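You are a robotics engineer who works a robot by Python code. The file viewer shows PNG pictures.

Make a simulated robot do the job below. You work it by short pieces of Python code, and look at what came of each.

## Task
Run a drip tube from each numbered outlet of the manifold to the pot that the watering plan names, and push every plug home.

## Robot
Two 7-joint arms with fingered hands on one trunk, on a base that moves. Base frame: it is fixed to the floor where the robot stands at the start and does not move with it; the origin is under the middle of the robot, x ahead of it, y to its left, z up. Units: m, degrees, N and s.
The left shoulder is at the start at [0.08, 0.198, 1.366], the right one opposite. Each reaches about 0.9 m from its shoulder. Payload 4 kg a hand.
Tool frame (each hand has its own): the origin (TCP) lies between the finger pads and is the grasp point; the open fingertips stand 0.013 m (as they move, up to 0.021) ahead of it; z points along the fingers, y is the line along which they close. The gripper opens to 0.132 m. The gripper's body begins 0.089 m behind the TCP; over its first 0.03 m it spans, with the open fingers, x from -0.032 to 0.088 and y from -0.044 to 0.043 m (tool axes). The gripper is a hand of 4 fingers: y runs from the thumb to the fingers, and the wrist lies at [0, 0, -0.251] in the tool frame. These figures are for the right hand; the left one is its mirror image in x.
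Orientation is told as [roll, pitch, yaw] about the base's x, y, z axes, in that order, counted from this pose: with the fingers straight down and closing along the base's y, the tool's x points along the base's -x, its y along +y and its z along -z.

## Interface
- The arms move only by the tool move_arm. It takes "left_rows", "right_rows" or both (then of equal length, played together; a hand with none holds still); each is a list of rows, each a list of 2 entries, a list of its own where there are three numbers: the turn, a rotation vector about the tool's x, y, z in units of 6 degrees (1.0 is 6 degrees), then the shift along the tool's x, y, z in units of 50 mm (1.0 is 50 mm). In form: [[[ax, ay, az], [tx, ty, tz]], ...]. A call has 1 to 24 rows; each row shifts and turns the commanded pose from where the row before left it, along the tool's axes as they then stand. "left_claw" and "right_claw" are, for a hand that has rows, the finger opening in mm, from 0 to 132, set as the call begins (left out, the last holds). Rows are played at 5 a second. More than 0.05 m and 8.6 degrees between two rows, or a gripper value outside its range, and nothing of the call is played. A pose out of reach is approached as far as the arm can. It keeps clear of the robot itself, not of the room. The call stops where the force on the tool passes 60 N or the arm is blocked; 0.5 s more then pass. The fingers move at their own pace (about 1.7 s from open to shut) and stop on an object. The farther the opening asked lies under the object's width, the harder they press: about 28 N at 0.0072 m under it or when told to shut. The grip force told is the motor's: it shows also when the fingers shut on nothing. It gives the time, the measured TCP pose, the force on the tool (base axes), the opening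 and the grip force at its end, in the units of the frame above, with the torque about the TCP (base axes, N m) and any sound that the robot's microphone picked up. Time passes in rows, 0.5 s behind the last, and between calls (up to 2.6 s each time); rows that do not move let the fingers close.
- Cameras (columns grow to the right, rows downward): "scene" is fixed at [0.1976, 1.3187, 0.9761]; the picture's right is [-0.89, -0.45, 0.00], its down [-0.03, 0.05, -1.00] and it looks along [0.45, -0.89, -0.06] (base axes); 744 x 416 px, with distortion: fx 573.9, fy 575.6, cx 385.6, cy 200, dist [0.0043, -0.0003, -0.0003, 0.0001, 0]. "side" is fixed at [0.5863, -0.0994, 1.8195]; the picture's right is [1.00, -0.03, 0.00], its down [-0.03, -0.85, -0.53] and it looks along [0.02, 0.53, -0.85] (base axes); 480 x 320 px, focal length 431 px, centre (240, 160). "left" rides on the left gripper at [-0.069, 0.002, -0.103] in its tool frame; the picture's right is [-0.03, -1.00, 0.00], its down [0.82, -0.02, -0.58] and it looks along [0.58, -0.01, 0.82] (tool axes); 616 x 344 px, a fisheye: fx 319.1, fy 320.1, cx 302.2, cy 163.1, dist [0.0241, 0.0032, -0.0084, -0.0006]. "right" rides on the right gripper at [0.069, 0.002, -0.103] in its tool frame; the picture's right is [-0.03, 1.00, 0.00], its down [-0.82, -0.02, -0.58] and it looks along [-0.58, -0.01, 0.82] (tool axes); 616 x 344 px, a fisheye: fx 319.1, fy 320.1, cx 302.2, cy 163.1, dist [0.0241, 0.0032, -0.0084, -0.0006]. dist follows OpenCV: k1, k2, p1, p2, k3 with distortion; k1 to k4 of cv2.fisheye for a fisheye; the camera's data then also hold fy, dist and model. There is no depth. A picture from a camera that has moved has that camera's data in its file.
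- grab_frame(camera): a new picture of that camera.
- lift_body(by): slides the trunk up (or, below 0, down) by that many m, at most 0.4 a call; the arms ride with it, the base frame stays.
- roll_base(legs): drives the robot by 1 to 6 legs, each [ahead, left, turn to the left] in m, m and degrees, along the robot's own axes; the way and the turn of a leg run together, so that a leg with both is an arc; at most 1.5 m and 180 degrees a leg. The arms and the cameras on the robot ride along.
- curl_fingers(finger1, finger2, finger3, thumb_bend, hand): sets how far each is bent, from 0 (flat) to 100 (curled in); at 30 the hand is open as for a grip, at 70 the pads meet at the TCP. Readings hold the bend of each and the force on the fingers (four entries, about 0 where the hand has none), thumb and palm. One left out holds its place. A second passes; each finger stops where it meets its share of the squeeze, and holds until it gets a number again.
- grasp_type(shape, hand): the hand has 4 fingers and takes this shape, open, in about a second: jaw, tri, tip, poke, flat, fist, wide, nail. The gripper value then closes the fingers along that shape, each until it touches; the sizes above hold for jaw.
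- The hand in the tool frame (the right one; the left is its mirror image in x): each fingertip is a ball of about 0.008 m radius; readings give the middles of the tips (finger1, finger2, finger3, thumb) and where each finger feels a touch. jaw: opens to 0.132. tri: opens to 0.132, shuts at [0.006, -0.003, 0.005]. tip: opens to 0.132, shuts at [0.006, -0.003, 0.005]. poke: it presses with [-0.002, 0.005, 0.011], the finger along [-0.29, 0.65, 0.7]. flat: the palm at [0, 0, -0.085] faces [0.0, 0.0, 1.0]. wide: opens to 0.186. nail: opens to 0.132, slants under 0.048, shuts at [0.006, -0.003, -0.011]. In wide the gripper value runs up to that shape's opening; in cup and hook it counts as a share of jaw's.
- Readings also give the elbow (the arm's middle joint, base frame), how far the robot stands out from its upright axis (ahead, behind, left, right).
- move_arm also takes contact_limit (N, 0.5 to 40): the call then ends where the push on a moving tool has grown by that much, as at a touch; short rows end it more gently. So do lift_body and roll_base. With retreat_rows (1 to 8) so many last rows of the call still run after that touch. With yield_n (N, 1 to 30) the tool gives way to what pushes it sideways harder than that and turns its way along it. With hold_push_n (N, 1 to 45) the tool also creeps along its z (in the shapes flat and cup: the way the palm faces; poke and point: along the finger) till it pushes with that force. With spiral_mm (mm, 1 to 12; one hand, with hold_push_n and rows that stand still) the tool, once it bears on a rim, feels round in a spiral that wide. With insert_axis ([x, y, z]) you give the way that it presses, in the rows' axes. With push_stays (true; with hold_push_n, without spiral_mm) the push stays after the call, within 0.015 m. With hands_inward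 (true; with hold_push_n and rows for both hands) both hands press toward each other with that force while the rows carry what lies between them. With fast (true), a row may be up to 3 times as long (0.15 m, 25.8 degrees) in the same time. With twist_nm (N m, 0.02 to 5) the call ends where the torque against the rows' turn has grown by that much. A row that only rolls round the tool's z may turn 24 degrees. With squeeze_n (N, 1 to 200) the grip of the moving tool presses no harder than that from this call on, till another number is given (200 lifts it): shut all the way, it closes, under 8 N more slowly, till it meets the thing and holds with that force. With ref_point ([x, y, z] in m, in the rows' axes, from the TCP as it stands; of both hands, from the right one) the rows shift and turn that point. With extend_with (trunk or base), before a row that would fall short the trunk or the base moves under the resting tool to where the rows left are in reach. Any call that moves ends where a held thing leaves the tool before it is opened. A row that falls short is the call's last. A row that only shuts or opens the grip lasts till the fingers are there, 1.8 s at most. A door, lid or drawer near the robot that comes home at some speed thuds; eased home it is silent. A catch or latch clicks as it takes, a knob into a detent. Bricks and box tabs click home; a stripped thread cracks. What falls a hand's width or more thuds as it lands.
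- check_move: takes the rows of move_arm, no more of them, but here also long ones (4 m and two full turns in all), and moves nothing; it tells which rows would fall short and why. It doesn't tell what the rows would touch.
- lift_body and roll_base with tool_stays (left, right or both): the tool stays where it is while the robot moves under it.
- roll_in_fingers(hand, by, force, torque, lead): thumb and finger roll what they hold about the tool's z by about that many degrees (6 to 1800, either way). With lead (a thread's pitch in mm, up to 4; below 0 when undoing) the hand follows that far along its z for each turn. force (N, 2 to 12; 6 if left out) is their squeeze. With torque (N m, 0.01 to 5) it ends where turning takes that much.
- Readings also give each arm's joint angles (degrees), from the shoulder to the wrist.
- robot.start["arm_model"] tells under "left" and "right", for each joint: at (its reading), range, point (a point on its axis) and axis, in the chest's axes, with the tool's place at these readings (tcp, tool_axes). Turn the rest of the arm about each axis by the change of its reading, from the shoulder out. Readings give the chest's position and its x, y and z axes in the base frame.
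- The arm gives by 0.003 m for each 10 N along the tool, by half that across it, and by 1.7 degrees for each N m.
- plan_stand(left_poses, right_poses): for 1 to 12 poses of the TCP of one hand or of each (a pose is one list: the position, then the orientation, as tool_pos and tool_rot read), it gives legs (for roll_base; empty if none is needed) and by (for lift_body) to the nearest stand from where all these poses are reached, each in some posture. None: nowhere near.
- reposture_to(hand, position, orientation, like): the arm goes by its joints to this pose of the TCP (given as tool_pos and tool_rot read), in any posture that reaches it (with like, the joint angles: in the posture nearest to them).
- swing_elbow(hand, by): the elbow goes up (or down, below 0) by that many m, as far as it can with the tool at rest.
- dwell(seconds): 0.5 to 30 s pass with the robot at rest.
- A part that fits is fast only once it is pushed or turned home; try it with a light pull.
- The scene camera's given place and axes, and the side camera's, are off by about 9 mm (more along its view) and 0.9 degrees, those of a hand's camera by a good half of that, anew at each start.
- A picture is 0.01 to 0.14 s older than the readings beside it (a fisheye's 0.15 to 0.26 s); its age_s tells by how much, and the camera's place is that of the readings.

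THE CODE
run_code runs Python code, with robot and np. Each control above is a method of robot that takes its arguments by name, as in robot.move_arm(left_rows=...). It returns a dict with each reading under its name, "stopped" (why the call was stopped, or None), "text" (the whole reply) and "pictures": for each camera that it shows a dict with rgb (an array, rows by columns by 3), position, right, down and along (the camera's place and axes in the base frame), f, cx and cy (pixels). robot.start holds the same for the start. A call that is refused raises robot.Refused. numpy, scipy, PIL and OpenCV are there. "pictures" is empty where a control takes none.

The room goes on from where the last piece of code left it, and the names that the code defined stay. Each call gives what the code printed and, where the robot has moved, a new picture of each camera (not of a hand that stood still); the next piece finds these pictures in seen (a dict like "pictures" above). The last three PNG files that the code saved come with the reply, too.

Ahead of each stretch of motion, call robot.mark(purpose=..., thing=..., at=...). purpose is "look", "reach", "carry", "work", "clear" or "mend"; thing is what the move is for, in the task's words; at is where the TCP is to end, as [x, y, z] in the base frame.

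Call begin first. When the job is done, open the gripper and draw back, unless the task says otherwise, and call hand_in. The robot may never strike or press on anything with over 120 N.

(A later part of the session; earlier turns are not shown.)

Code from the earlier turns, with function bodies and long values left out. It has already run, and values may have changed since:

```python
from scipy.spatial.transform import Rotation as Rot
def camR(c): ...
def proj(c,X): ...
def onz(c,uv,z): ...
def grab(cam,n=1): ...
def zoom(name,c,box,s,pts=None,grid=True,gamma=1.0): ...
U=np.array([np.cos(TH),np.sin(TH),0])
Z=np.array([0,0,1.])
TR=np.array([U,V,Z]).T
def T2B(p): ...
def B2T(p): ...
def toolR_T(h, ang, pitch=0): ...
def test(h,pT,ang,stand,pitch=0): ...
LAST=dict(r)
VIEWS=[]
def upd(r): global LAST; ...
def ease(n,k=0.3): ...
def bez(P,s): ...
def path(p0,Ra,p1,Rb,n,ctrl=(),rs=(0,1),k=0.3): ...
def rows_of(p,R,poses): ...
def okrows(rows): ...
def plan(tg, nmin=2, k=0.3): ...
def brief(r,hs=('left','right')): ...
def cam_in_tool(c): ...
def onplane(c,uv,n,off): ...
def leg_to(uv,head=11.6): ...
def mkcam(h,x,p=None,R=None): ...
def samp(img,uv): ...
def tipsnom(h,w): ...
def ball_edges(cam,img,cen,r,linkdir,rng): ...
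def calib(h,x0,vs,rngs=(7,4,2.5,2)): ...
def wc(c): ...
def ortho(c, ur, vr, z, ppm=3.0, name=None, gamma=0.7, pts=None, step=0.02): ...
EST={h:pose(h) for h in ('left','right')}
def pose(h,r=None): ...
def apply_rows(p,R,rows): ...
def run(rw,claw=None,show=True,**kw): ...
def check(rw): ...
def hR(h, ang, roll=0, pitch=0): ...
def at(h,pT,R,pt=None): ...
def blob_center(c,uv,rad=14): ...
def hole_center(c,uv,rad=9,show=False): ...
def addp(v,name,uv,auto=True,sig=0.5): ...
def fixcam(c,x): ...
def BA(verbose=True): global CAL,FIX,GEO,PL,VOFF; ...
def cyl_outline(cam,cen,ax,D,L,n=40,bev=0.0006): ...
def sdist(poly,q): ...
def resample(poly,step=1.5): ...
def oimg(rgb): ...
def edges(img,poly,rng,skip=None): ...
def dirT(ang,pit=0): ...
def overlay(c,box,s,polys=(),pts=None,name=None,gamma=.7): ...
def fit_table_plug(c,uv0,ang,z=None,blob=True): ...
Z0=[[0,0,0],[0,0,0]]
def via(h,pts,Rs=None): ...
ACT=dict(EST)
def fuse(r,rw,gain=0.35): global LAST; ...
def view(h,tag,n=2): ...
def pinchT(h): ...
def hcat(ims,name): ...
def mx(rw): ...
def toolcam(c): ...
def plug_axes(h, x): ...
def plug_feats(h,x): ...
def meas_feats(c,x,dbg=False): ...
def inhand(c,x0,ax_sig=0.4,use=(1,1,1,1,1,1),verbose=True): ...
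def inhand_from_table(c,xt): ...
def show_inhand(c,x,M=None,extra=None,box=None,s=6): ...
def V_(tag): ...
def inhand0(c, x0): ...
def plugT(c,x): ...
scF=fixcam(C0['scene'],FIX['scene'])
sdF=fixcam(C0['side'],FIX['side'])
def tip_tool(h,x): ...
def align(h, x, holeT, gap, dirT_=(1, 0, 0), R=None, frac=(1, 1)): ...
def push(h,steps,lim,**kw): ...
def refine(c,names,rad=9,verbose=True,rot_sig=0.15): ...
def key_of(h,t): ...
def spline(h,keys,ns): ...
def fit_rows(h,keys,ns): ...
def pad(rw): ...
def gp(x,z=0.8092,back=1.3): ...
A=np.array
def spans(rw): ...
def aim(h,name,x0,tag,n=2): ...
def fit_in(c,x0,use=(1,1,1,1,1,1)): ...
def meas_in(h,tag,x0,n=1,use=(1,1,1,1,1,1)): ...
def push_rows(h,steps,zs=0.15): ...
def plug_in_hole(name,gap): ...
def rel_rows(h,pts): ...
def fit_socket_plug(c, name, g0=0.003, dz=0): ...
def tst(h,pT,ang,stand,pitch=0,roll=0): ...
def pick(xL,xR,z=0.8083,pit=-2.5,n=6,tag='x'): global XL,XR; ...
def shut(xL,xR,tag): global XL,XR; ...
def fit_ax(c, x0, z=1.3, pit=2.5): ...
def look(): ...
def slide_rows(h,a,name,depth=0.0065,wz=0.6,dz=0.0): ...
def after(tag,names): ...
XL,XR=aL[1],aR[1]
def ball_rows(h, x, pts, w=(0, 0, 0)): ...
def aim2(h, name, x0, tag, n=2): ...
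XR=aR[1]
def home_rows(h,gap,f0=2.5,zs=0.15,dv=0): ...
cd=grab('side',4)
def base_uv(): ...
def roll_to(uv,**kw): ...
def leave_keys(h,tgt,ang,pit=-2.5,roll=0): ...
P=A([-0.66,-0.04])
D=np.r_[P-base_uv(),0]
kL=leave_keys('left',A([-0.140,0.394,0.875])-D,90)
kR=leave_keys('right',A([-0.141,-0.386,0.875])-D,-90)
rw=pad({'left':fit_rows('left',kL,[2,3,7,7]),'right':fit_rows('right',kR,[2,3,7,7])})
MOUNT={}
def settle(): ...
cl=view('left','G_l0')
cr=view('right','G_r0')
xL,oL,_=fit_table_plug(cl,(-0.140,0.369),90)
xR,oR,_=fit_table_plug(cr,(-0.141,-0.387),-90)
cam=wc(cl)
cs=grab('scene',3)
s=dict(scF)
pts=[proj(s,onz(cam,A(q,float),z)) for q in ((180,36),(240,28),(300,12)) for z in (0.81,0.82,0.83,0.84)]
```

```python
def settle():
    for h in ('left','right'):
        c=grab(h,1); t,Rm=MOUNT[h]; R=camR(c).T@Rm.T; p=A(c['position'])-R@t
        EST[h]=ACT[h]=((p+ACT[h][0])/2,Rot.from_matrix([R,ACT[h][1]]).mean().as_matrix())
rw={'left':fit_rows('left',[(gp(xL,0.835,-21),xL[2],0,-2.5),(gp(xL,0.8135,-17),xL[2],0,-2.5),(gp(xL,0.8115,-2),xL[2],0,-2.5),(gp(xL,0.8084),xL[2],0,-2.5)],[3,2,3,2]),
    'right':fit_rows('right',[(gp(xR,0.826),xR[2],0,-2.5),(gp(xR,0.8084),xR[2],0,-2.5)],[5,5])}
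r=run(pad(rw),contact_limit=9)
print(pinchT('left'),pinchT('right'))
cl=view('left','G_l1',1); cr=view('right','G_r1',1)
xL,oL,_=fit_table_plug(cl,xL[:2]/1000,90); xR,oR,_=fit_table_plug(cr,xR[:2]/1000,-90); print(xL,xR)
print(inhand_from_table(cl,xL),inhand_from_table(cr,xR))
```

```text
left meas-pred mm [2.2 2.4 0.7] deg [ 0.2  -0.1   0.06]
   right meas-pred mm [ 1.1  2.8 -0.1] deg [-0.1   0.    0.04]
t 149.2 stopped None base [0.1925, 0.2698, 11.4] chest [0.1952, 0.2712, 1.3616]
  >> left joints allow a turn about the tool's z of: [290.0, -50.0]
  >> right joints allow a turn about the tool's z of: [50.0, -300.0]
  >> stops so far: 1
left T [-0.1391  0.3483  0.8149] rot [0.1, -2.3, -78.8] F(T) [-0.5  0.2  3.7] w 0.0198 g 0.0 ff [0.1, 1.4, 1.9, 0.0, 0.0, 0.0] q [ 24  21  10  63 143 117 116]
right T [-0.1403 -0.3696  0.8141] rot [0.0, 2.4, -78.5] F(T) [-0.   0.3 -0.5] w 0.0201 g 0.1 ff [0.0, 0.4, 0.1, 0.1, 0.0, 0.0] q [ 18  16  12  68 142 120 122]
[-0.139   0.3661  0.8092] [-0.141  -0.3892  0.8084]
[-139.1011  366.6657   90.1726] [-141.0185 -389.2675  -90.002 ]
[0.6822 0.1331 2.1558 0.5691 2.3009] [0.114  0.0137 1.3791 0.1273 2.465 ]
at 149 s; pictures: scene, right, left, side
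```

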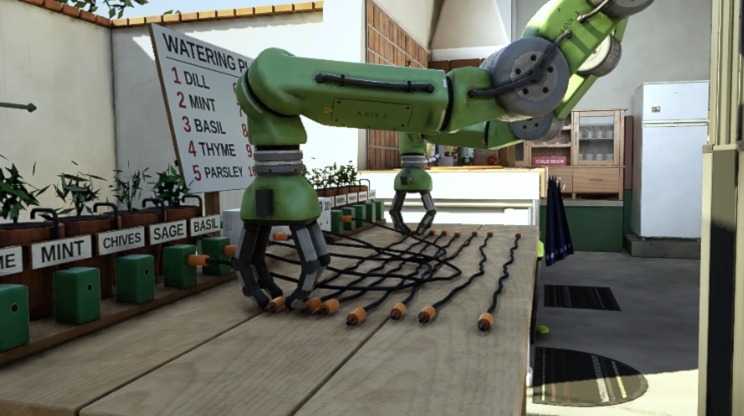

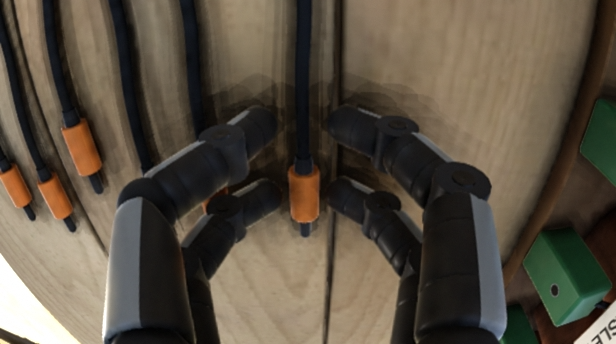

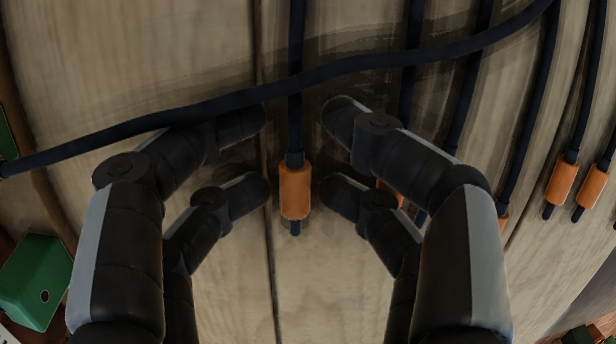

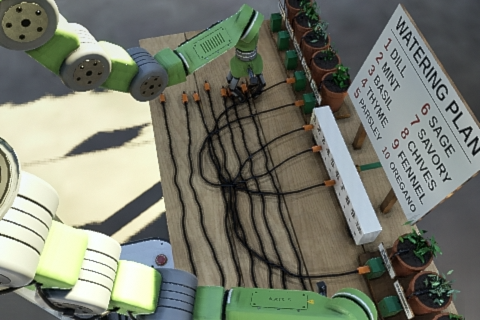

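```python
def shut(xL,xR,tag,pit=2.5):
    global XL,XR
    hs=[h for h,x in (('left',xL),('right',xR)) if x is not None]
    r=run({h:[Z0]*4 for h in hs},claw={h:0 for h in hs},squeeze_n=8)
    ims=[]
    for h,x in (('left',xL),('right',xR)):
        if x is None: continue
        c=view(h,tag+'_'+h[0]+'g',1); X=inhand_from_table(c,x); X[1]=np.clip(X[1],-1,1); X[2]=1.4
        X,M=fit_in(c,X); X=fit_ax(c,X,1.4,pit); ims.append(show_inhand(c,X,M))
        if h=='left': XL=X
        else: XR=X
    hcat(ims,'c.png'); return r
r=shut(xL,xR,'G')
ok=all(min(r[h+'_finger forces'][1:3])>5 for h in ('left','right'))
robot.mark(purpose='carry',thing='drip tube for outlet 9 and FENNEL',at=T2B([-0.06,-0.133,0.855]).tolist())
kL=[(A([-0.143,0.386,0.843]),90,0,3),(A([-0.19,0.401,0.885]),90,0,7),(A([-0.27,0.378,0.912]),89,0,9),(A([-0.35,0.336,0.926]),87,0,10)]
kR=[(A([-0.144,-0.367,0.843]),-90,0,3),(A([-0.19,-0.350,0.885]),-90,0,7),(A([-0.27,-0.370,0.912]),-89,0,9),(A([-0.35,-0.410,0.926]),-87,0,10)]
ns=[4,3,4,7]
rw={'left':fit_rows('left',kL,ns),'right':fit_rows('right',kR,ns)}
print(mx(rw),spans(rw)[1])
if ok and check(rw):
    r=run(rw); look()
```

```text
left meas-pred mm [2.3 2.2 0.8] deg [-0.   -0.1   0.06]
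   right meas-pred mm [0.9 1.7 0.2] deg [-0.06  0.    0.03]
t 151.1 stopped None base [0.1925, 0.2698, 11.4] chest [0.1953, 0.2713, 1.3615]
  >> left joints allow a turn about the tool's z of: [290.0, -50.0]
  >> right joints allow a turn about the tool's z of: [50.0, -300.0]
  >> stops so far: 1
left T [-0.139  0.348  0.815] rot [0.1, -2.5, -78.8] F(T) [0.5 1.1 3.3] w 0.0002 g 8.2 ff [0.8, 7.7, 8.2, 0.0, 0.5, 0.0] q [ 25  21  10  63 143 117 116]
right T [-0.1401 -0.3698  0.8144] rot [0.0, 2.4, -78.5] F(T) [ 0.8 -0.5  0.8] w 0.0 g 7.6 ff [0.6, 6.8, 6.5, 0.0, 0.0, 0.0] q [ 18  16  12  68 142 120 122]
left inhand [1.   0.49 1.62 3.02 6.54] res [-0.1   0.27 -0.14  0.08 -0.22  0.12]
left on table [0.81 0.48 1.42 3.06 6.37]
right inhand [ 0.73 -1.09  1.73 -3.88  7.6 ] res [-0.08  0.22 -0.13 -0.03  0.07 -0.04]
right on table [ 0.45 -1.08  1.41 -3.94  7.36]
{'left': (np.float64(1.6), 25, 18), 'right': (np.float64(1.6), 25, 18)} [753. 753. 753. 753. 752. 751. 751. 751. 750. 749. 748. 747. 747. 747. 746. 746. 746. 746.]
every row is in reach
   left meas-pred mm [ 1.6  1.7 -1.5] deg [-0.08  0.4   0.07]
   right meas-pred mm [0.2 2.  1.7] deg [0.09 0.2  0.17]
t 156.7 stopped None base [0.1925, 0.2698, 11.4] chest [0.1938, 0.2719, 1.3622]
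  >> left joints allow a turn about the tool's z of: [80.0, -100.0]
  >> right joints allow a turn about the tool's z of: [100.0, -60.0]
  >> stops so far: 1
left T [-0.3494  0.3192  0.9263] rot [-0.4, 9.9, -81.4] F(T) [-0.2 -1.6  0.4] w 0.0002 g 7.9 ff [0.1, 7.5, 7.2, 0.1, 0.0, 0.1] q [ 27 -32  41 109 108 151  84]
right T [-0.3508 -0.3894  0.9295] rot [-0.2, -9.9, -75.2] F(T) [-0.7  0.6 -0.6] w 0.0 g 7.8 ff [0.0, 6.6, 6.4, 0.1, 0.0, 0.0] q [ 25 -34  44 109 108 150  85]
at 157 s; pictures: scene, right, left, side, c.png, a.png, b.png
```

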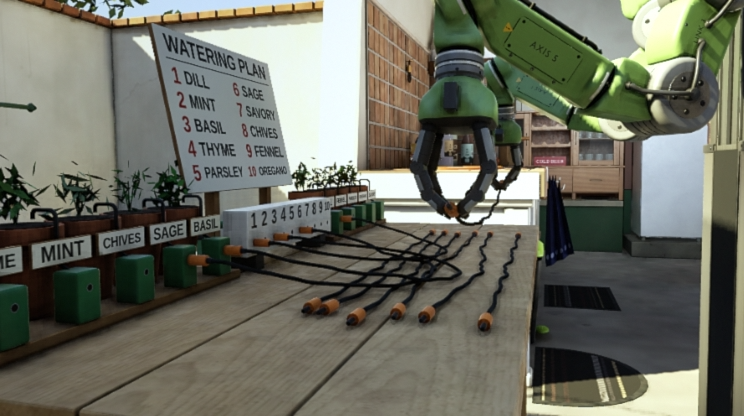

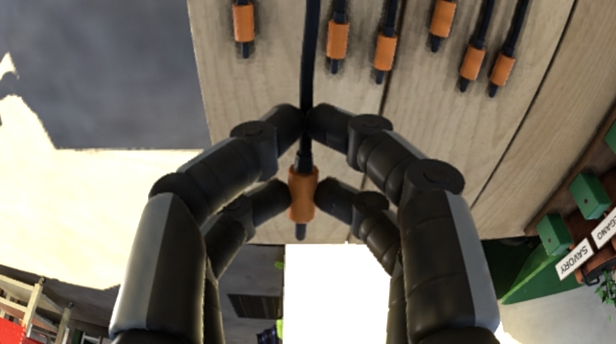

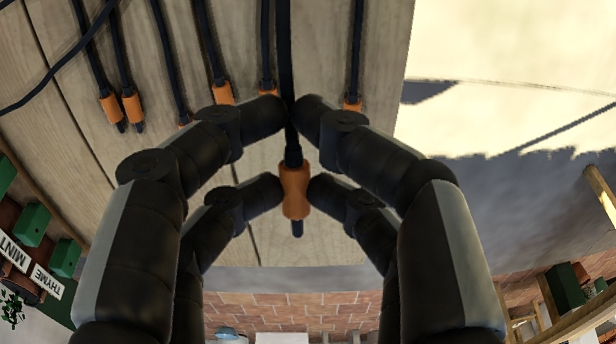

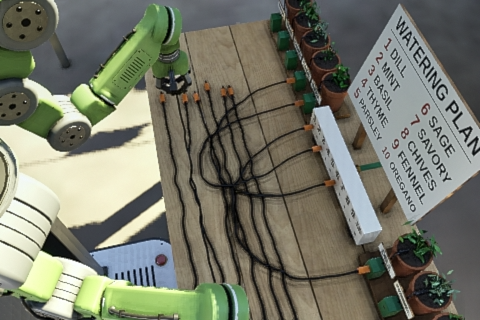

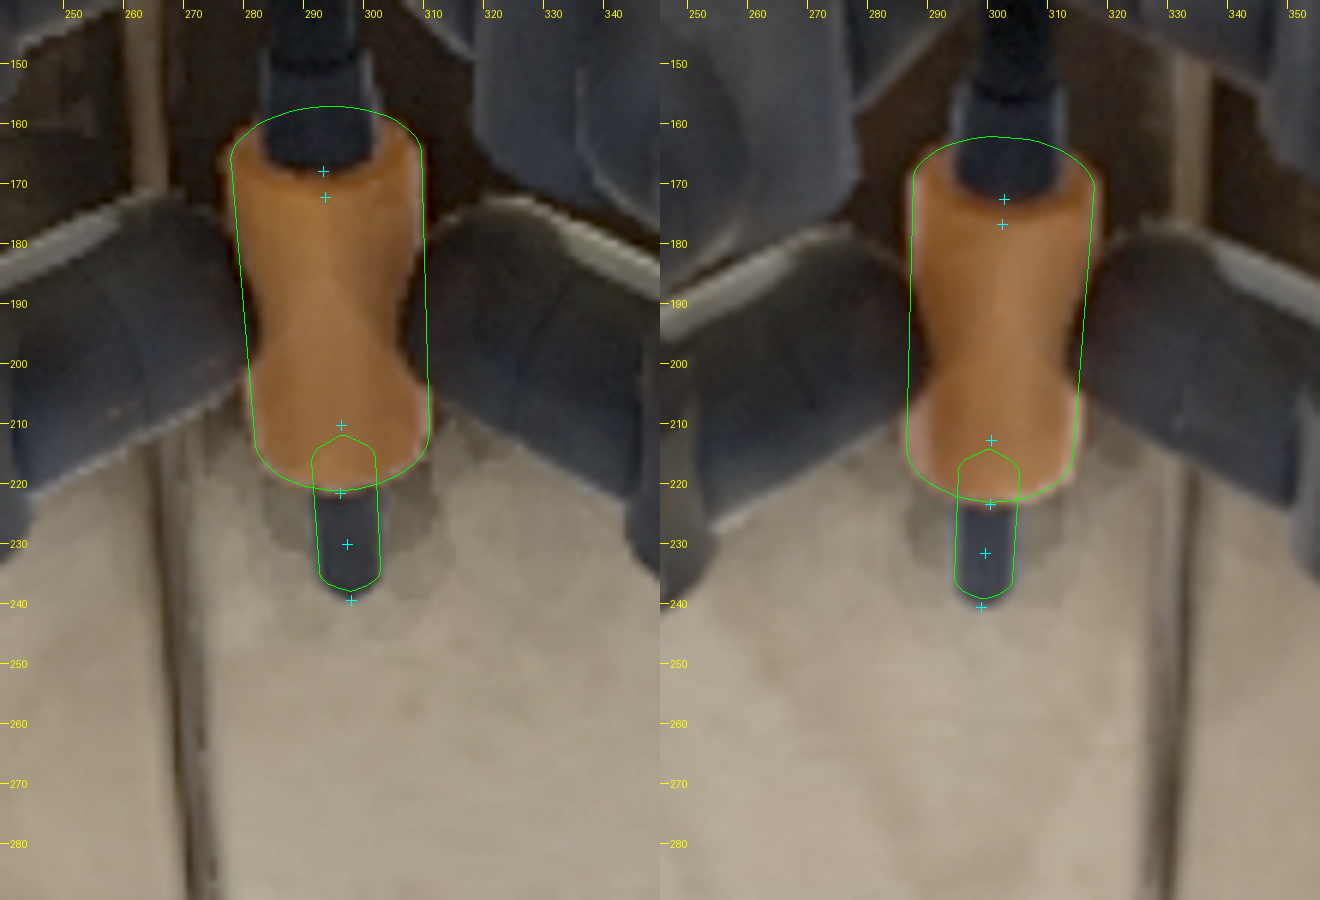

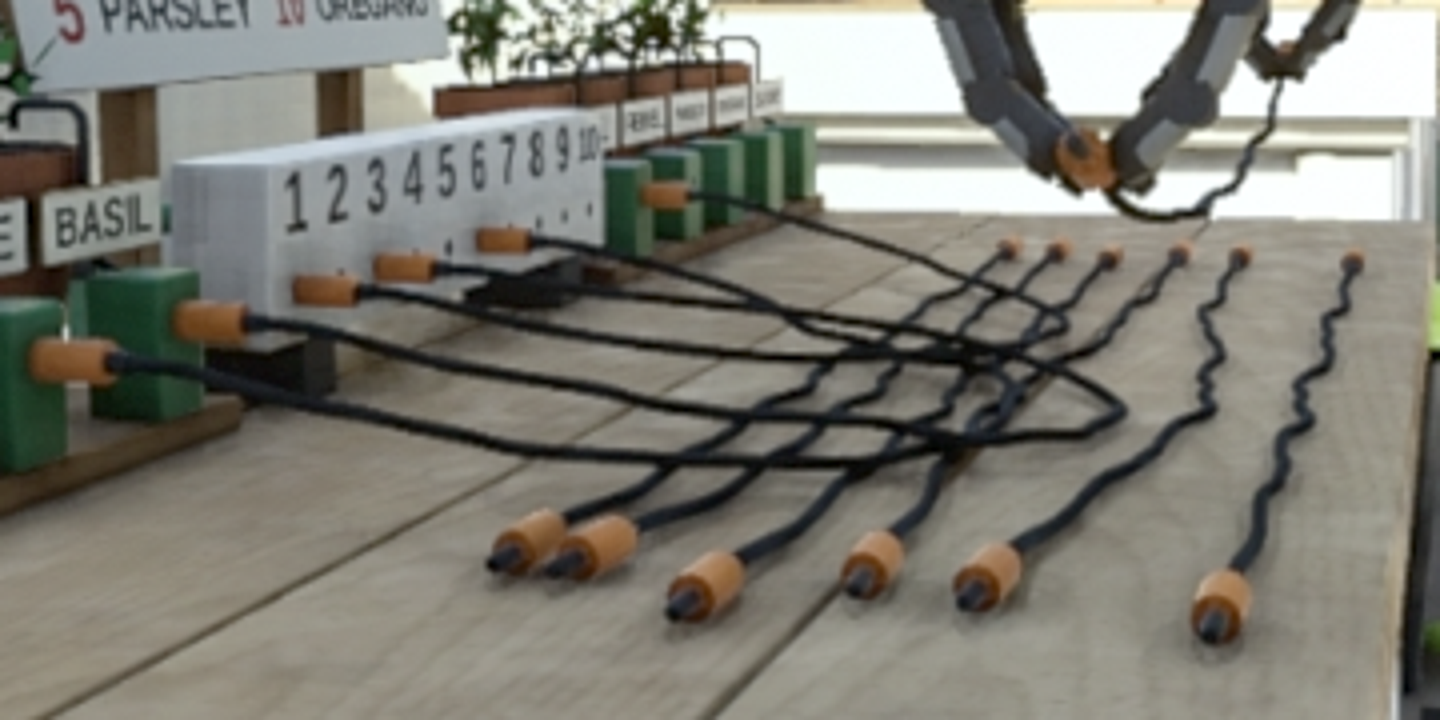

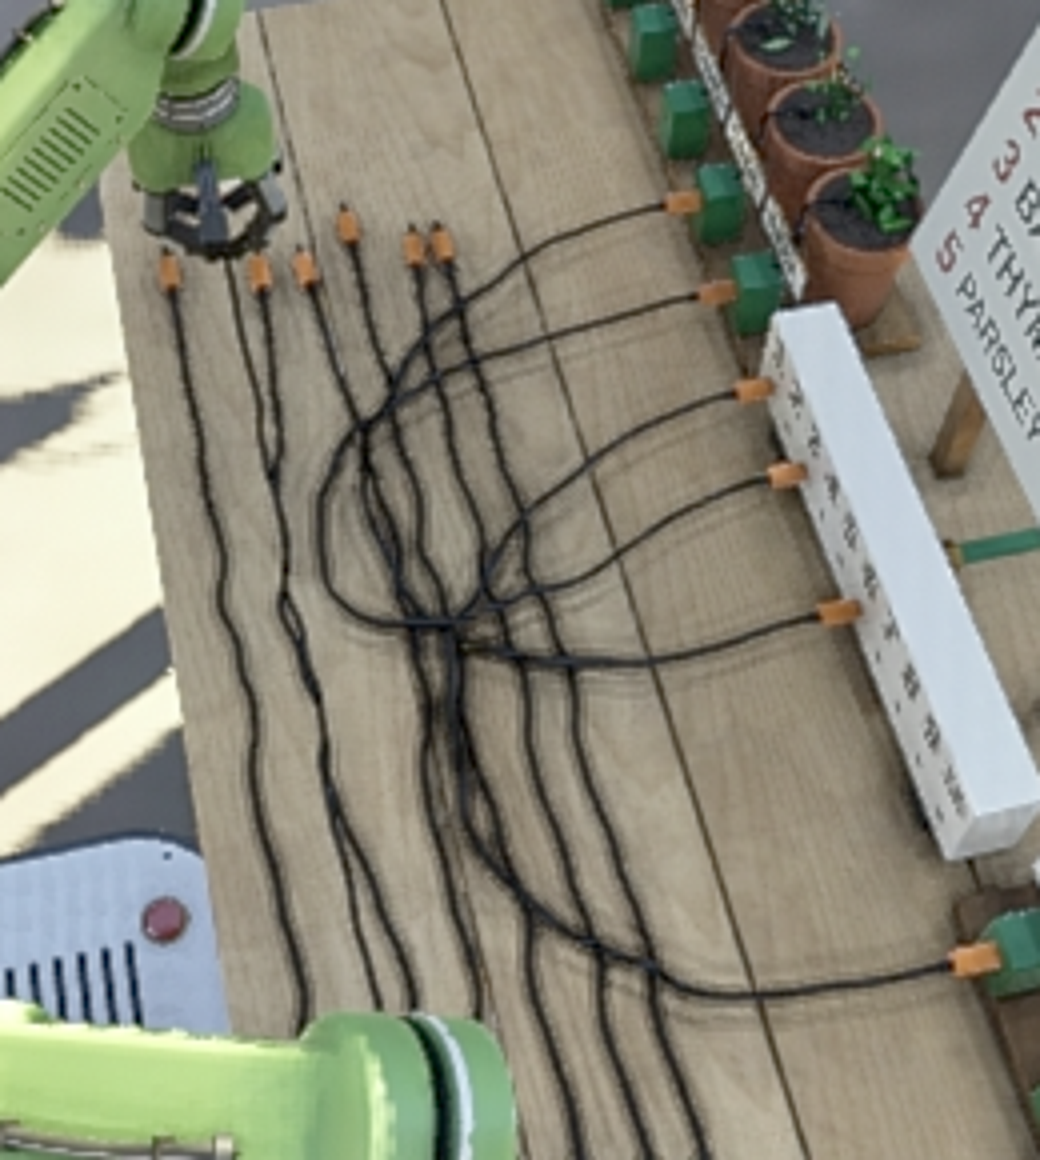

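```python
roll_to((-0.61,-0.17))
cl,XL,ML=meas_in('left','G_l4',XL); cr,XR,MR=meas_in('right','G_r4',XR)
def pre(h,t,d=0.022,dz=0.002): return dict(p=t['p']-U*d+Z*dz,R=t['R'])
tL=align('left',XL,HOLE['m9'],0.0145,R=hR('left',0)); tR=align('right',XR,HOLE['hfennel'],0.0145,R=hR('right',0))
kL=[(A([-0.205,0.150,0.915]),58,0,10),(A([-0.13,0.055,0.905]),34,0,7),(A([-0.085,-0.06,0.888]),12,0,1),pre('left',tL),tL]
kR=[(A([-0.205,-0.498,0.912]),-62,0,10),(A([-0.135,-0.445,0.897]),-40,0,7),(A([-0.092,-0.39,0.877]),-18,0,1),pre('right',tR),tR]
ns=[5,4,4,5,3]
rw={'left':fit_rows('left',kL,ns),'right':fit_rows('right',kR,ns)}
print(mx(rw),spans(rw)[1])
if len(rw['left'])==len(rw['right']) and check(rw):
    r=run(rw)
    aL=aim('left','m9',XL,'G_l5'); aR=aim('right','hfennel',XR,'G_r5')
    hcat([show_inhand(aL[0],aL[1],aL[2],[aL[3]]),show_inhand(aR[0],aR[1],aR[2],[aR[3]])],'a.png')
```

```text
t 161.6 stopped None base [0.2748, 0.1523, 11.7] chest [0.2735, 0.1487, 1.361]
  >> stops so far: 1
left T [-0.2966  0.1862  0.9272] rot [-0.3, 10.1, -81.2] F(T) [ 0.6  0.3 -0.7] w 0.0002 g 8.0 ff [0.0, 6.5, 6.7, 0.0, 0.0, 0.0] q [ 27 -31  41 109 108 151  84]
right T [-0.2955 -0.5221  0.9272] rot [-0.3, -9.9, -75.0] F(T) [-0.1  0.6 -1. ] w 0.0 g 7.9 ff [0.0, 6.6, 6.4, 0.0, 0.0, 0.0] q [ 25 -34  44 109 108 150  85]
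base [-0.6103 -0.1744] [-0.2956  0.2048  0.9253] [-0.2951 -0.5393  0.926 ]
left inhand [0.91 0.52 3.71 1.95 2.47] res [-0.18  0.47 -0.16  0.02 -0.05  0.03]
right inhand [ 0.45 -1.21  1.73 -2.77  6.62] res [-0.01  0.01 -0.    0.09 -0.32  0.16]
{'left': (np.float64(7.0), 32, 21), 'right': (np.float64(5.9), 23, 21)} [737. 721. 699. 674. 648. 618. 581. 541. 500. 457. 411. 367. 330. 298. 266. 238. 218. 211. 211. 211. 211.]
every row is in reach
   left meas-pred mm [-0.8 -0.4 -1.1] deg [ 0.05  0.23 -0.16]
   right meas-pred mm [-1.3  0.5  0.3] deg [-0.04 -0.3  -0.06]
t 167.4 stopped None base [0.2747, 0.1525, 11.7] chest [0.2748, 0.1521, 1.3623]
  >> left joints allow a turn about the tool's z of: [240.0, -110.0]
  >> right joints allow a turn about the tool's z of: [130.0, -220.0]
  >> stops so far: 1
left T [-0.0552 -0.1334  0.8582] rot [0.0, -2.7, -170.5] F(T) [ 1.1 -0.7 -0.5] w 0.0002 g 8.3 ff [0.0, 0.0, 0.0, 0.0, 0.0, 0.1] q [-18  23  18  57 137 125  62]
right T [-0.055  -0.3448  0.8589] rot [0.1, 6.3, 14.3] F(T) [ 0.2  0.1 -0.5] w 0.0 g 7.9 ff [0.0, 6.6, 6.4, 0.0, 0.0, 0.0] q [ -3  19  24  55 132 131  42]
left inhand [ 1.01  1.43  8.57  8.46 23.96] res [-0.19  0.35 -0.12  0.16 -1.26  0.24]
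left m9 hole seen [   4.7 -134.8  850.1] model [   4.7 -133.2  849.8] area 106 ball [ -12.1 -129.7  854. ] dir [ 6.3 21.4]
right inhand [ 0.43 -1.04  1.89 -2.77  6.42] res [ 0.04 -0.08  0.04  0.07 -0.24  0.13]
right hfennel hole seen [   4.5 -346.2  850.5] model [   4.5 -345.6  849.8] area 65 ball [ -10.5 -345.3  849.7] dir [-0.  -0.1]
at 167 s; pictures: scene, right, left, side, a.png
```

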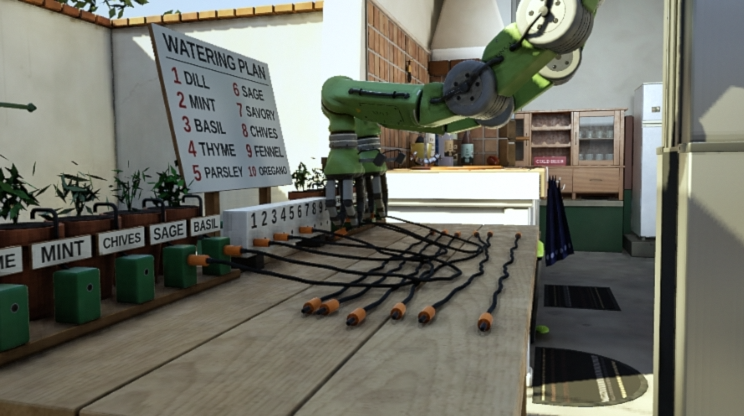

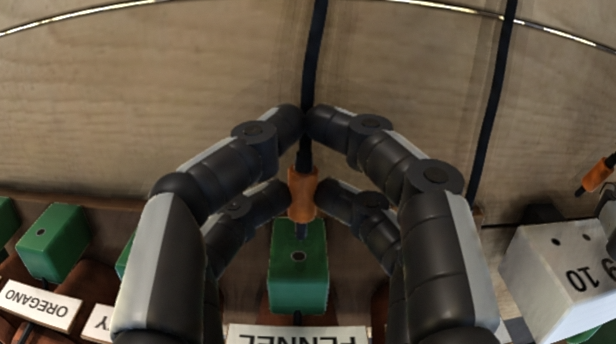

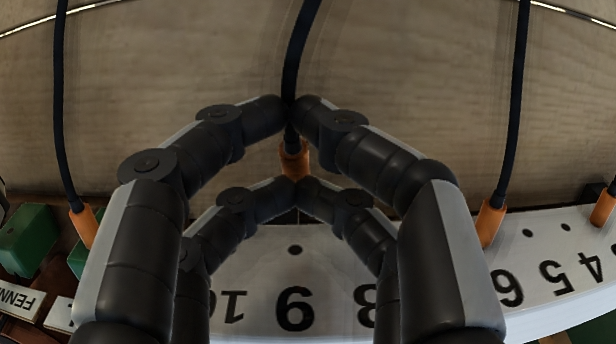

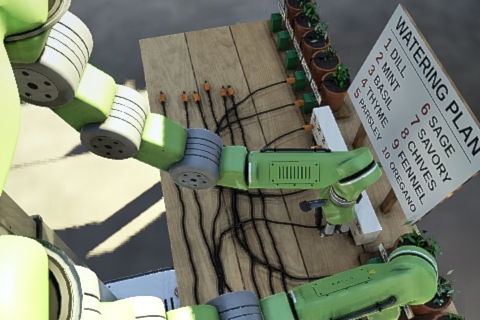

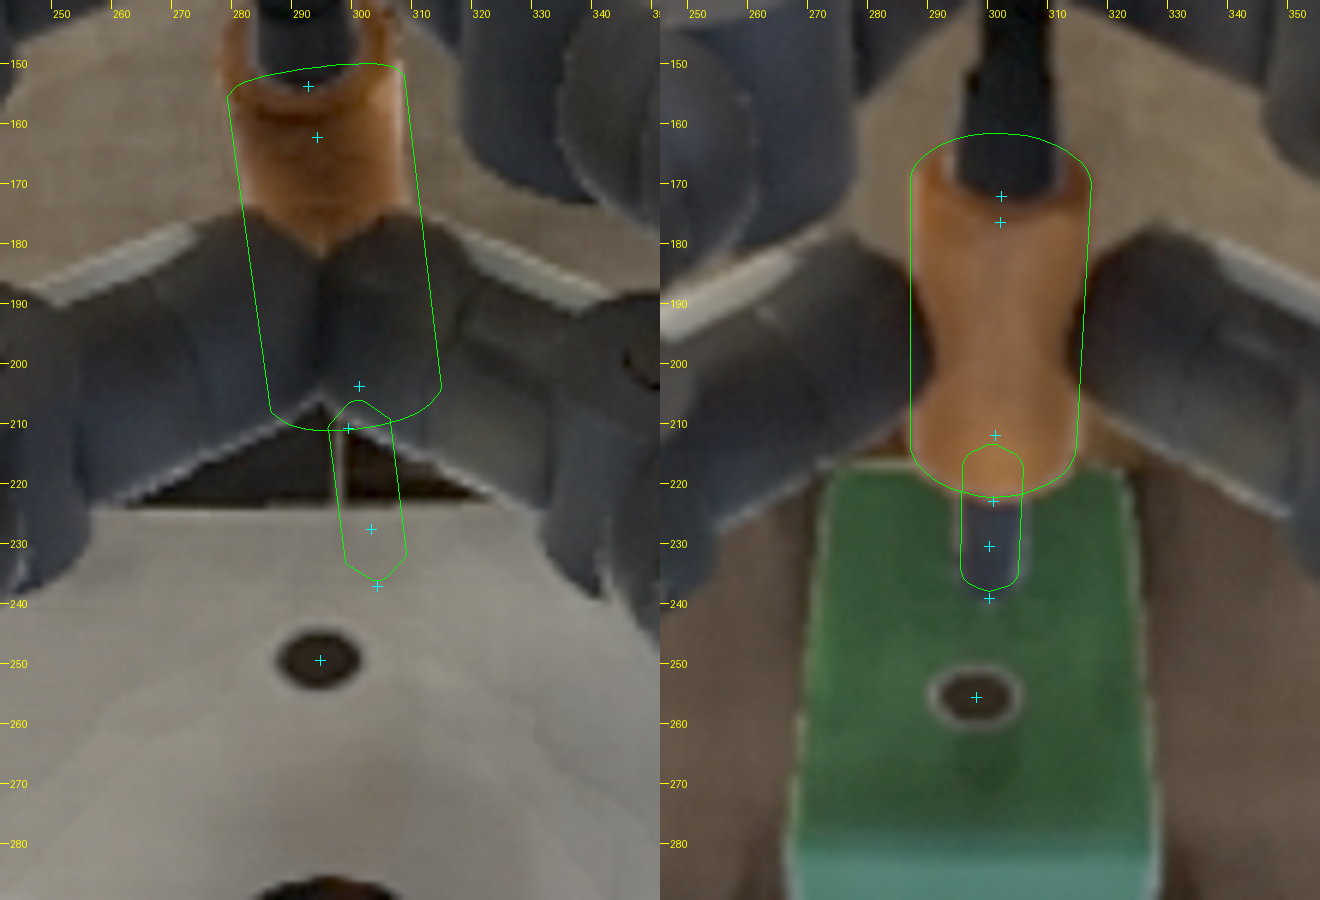

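```python
XR=aR[1]
robot.mark(purpose='work',thing='plug into the FENNEL pot',at=T2B([-0.026,-0.346,0.858]).tolist())
r=run({'right':slide_rows('right',aR,'hfennel',depth=0.007,dz=0.0004)},contact_limit=7)
c,x,M=meas_in('right','G_r6',XR,1,(1,1,0,1,1,0)); tip,d=plugT(c,x); print(tip,d)
gap=(HOLE['hfennel'][0]+0.013-tip[0])*1000; F=A(r['right_contact_force'])@TR
if not r['stopped'] and gap<9 and x[2]<3.4:
    r=run({'right':home_rows('right',gap,f0=-F[0])},contact_limit=27,retreat_rows=2,squeeze_n=20)
    c,x,M=meas_in('right','G_r7',XR,1,(1,1,0,1,1,0)); print(plugT(c,x))
cs=grab('scene',2); zoom('a.png',cs,(290,190,430,260),9,gamma=.6)
```

```text
right du,dv,dz [22.  -0.9  0.9] turn [-0.  -0.1  0. ]
   right meas-pred mm [-1.8 -0.1  0.9] deg [-0.14  0.06 -0.04]
t 169.2 stopped None base [0.2746, 0.1525, 11.7] chest [0.2744, 0.152, 1.3623]
  >> right joints allow a turn about the tool's z of: [130.0, -230.0]
  >> stops so far: 1
right T [-0.0339 -0.3462  0.8605] rot [0.0, 6.5, 14.3] F(T) [-3.9  0.7  0.1] w 0.0 g 8.1 ff [0.0, 7.0, 6.3, 0.0, 0.0, 0.0] q [ -3  25  20  50 135 127  44]
right inhand [ 0.43 -0.95  2.57 -2.95  6.74] res [ 0. -0. -0. -0.  0.  0.]
[ 0.0096 -0.3464  0.851 ] [ 1.     -0.004   0.0043]
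   right meas-pred mm [ 0.4 -0.5  0.6] deg [-0.25  0.26 -0.13]
t 171.1 stopped None base [0.2749, 0.1525, 11.7] chest [0.2761, 0.1517, 1.3613]
  >> right joints allow a turn about the tool's z of: [130.0, -230.0]
  >> heard: snap
  >> stops so far: 1
right T [-0.0252 -0.3465  0.8608] rot [-0.1, 6.7, 14.2] F(T) [-3.9 -1.9 -1.6] w 0.0 g 20.0 ff [0.0, 16.4, 17.6, 0.0, 0.0, 0.1] q [ -3  28  19  48 136 126  46]
right inhand [ 0.43 -1.13  2.69 -2.32  6.75] res [ 0. -0.  0.  0. -0.  0.]
(array([ 0.0183, -0.3467,  0.851 ]), array([1.    , 0.0054, 0.001 ]))
at 171 s; pictures: scene, right, side, a.png
```

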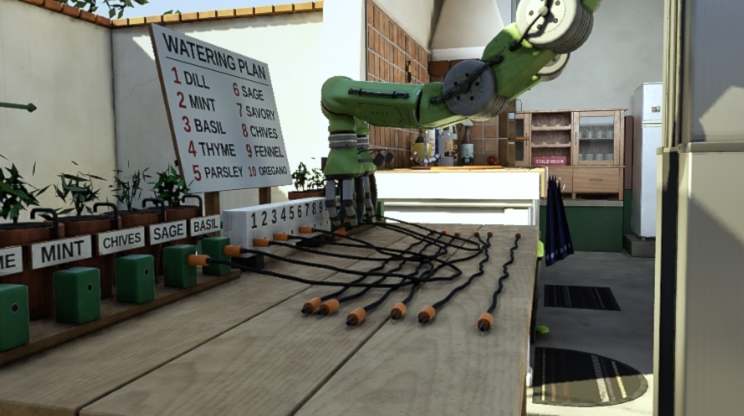

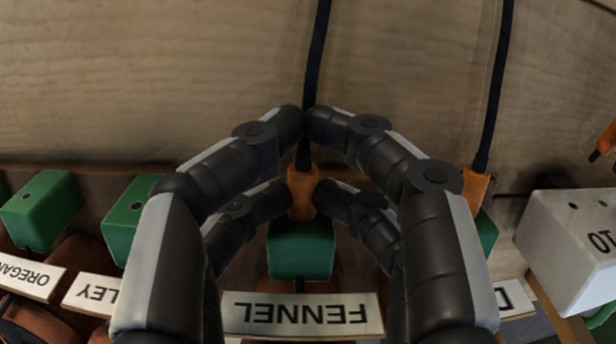

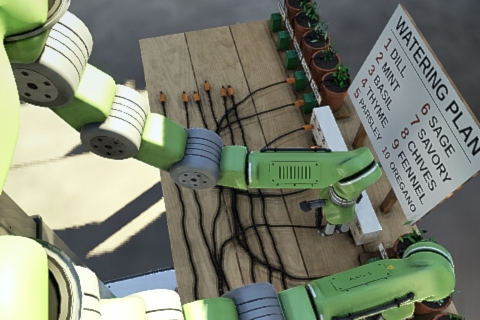

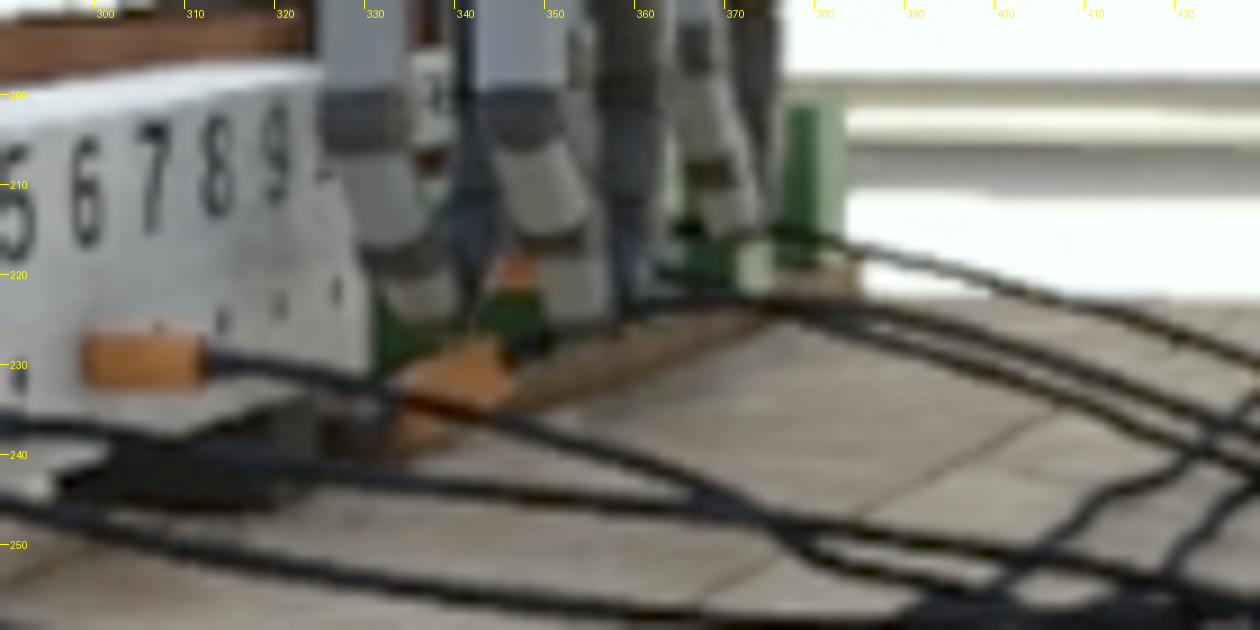

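```python
robot.mark(purpose='mend',thing='plug for outlet 9',at=T2B([-0.062,-0.133,0.815]).tolist())
r=robot.curl_fingers(finger1=72,thumb_bend=72,finger2=61,finger3=61,hand='left'); fuse(r,{}); print(r['left_finger forces'],r['left_fingertips'])
RL=hR('left',-2,0,-2.5)
pR=pinchT('right'); RR=EST['right'][1]
rw={'left':fit_rows('left',[at('left',A([-0.042,-0.1335,0.828]),RL),at('left',A([-0.046,-0.1335,0.8105]),RL)],[3,4]),
    'right':rel_rows('right',[(-1,0,0),(-1.5,0,0),(-2,0,4),(-6,0,20),(-14,0,36),(-24,0,44),(-30,0,46)])}
r=run(pad(rw),claw=dict(right=19))
cl=view('left','G_l8',1); print(r['left_fingertips'])
zoom('a.png',cl,(200,60,400,280),4,gamma=.6)
```

```text
[0.0, 0.1, 0.2, 0.1, 0.0, 0.0] [[-0.0181, 0.0095, 0.0072], [0.0183, 0.0216, 0.0048], [0.0181, -0.022, 0.0052], [-0.0186, -0.0067, 0.0052]]
   left meas-pred mm [-0.6  2.3  0. ] deg [-0.31 -0.29 -0.09]
   right meas-pred mm [ 2.4  0.6 -1.6] deg [-0.05 -0.16 -0.1 ]
t 174.7 stopped None base [0.2747, 0.1525, 11.7] chest [0.2753, 0.1524, 1.3614]
  >> left joints allow a turn about the tool's z of: [240.0, -100.0]
  >> right joints allow a turn about the tool's z of: [140.0, -220.0]
  >> stops so far: 1
left T [-0.0644 -0.1306  0.8163] rot [0.3, -2.2, -170.5] F(T) [0.9 0.7 0.3] w 0.0011 g 0.0 ff [0.0, 0.0, 0.1, 0.1, 0.0, 0.1] q [-18  23  13  57 142 116  68]
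right T [-0.0531 -0.3456  0.9048] rot [0.0, 6.3, 14.2] F(T) [ 1.1 -0.8 -0.5] w 0.0197 g 0.0 ff [0.1, 0.0, 0.0, 0.0, 0.0, 0.0] q [ -3  16  33  55 124 143  34]
[[-0.0181, 0.0095, 0.0072], [0.0187, 0.0225, 0.0047], [0.0175, -0.0226, 0.0048], [-0.0192, -0.0064, 0.0048]]
at 175 s; pictures: scene, right, left, side, a.png
```

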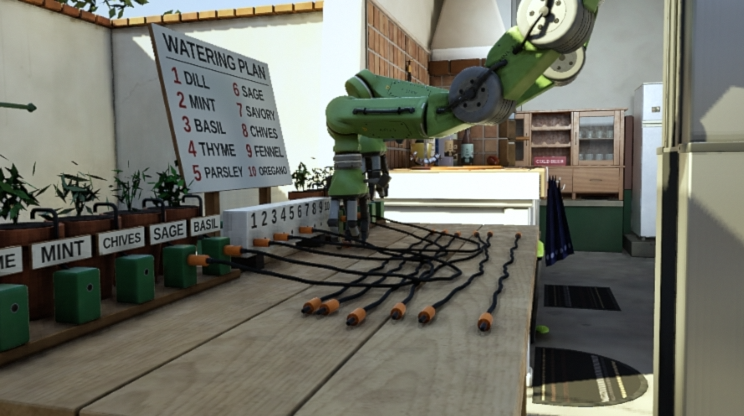

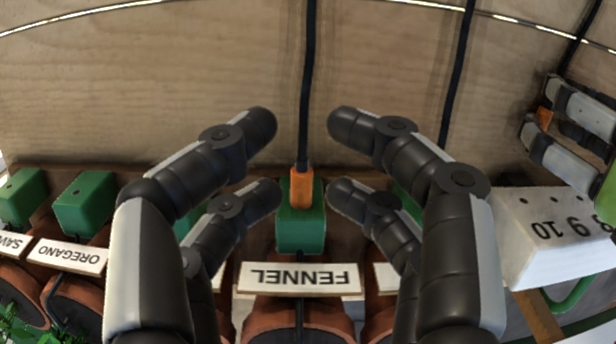

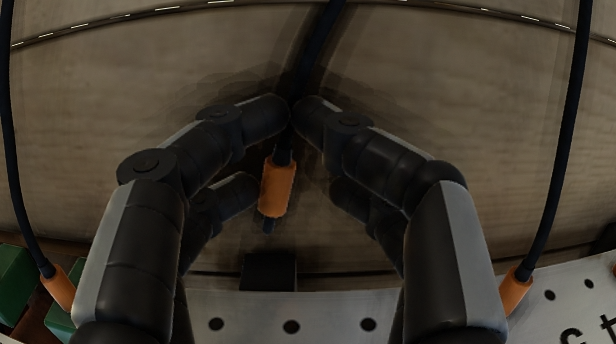

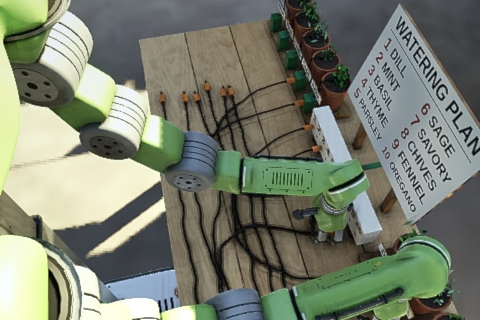

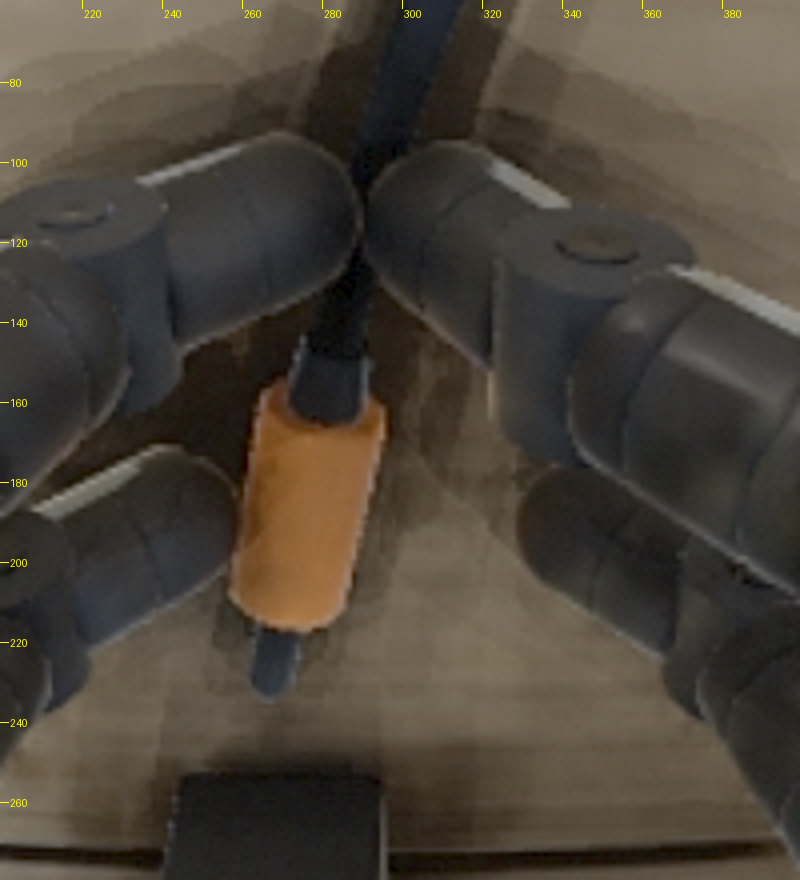

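```python
xL,oL,_=fit_table_plug(cl,(-0.047,-0.139),-13); print(xL,pinchT('left'))
overlay(cl,(220,100,360,260),5,[oL],name='b.png')
r=run({'left':fit_rows('left',[(gp(xL,0.8095),xL[2],0,-2.5),(gp(xL,0.8085),xL[2],0,-2.5)],[3,1])},claw=dict(left=21),contact_limit=9)
cl=view('left','G_l9',1); xL,oL,_=fit_table_plug(cl,xL[:2]/1000,xL[2]); print(xL,inhand_from_table(cl,xL))
overlay(cl,(220,100,360,260),5,[oL],name='a.png')
```

```text
[ -46.0135 -141.2791  -12.6231] [-0.0462 -0.1327  0.8105]
   left meas-pred mm [-1.1  0.5  2.5] deg [0.02 0.1  0.12]
t 175.7 stopped None base [0.2747, 0.1525, 11.7] chest [0.2756, 0.1523, 1.3614]
  >> left joints allow a turn about the tool's z of: [230.0, -110.0]
  >> stops so far: 1
left T [-0.0657 -0.1366  0.8168] rot [0.0, -2.6, 179.1] F(T) [-0.4  0.8 -0.4] w 0.0212 g 0.0 ff [0.0, 0.0, 0.0, 0.0, 0.1, 0.1] q [-19  23  13  55 142 116  58]
[ -45.5023 -139.7329  -24.3109] [  1.9809   1.5062   2.2856 -11.742    2.482 ]
at 176 s; pictures: scene, left, side, b.png, a.png
```

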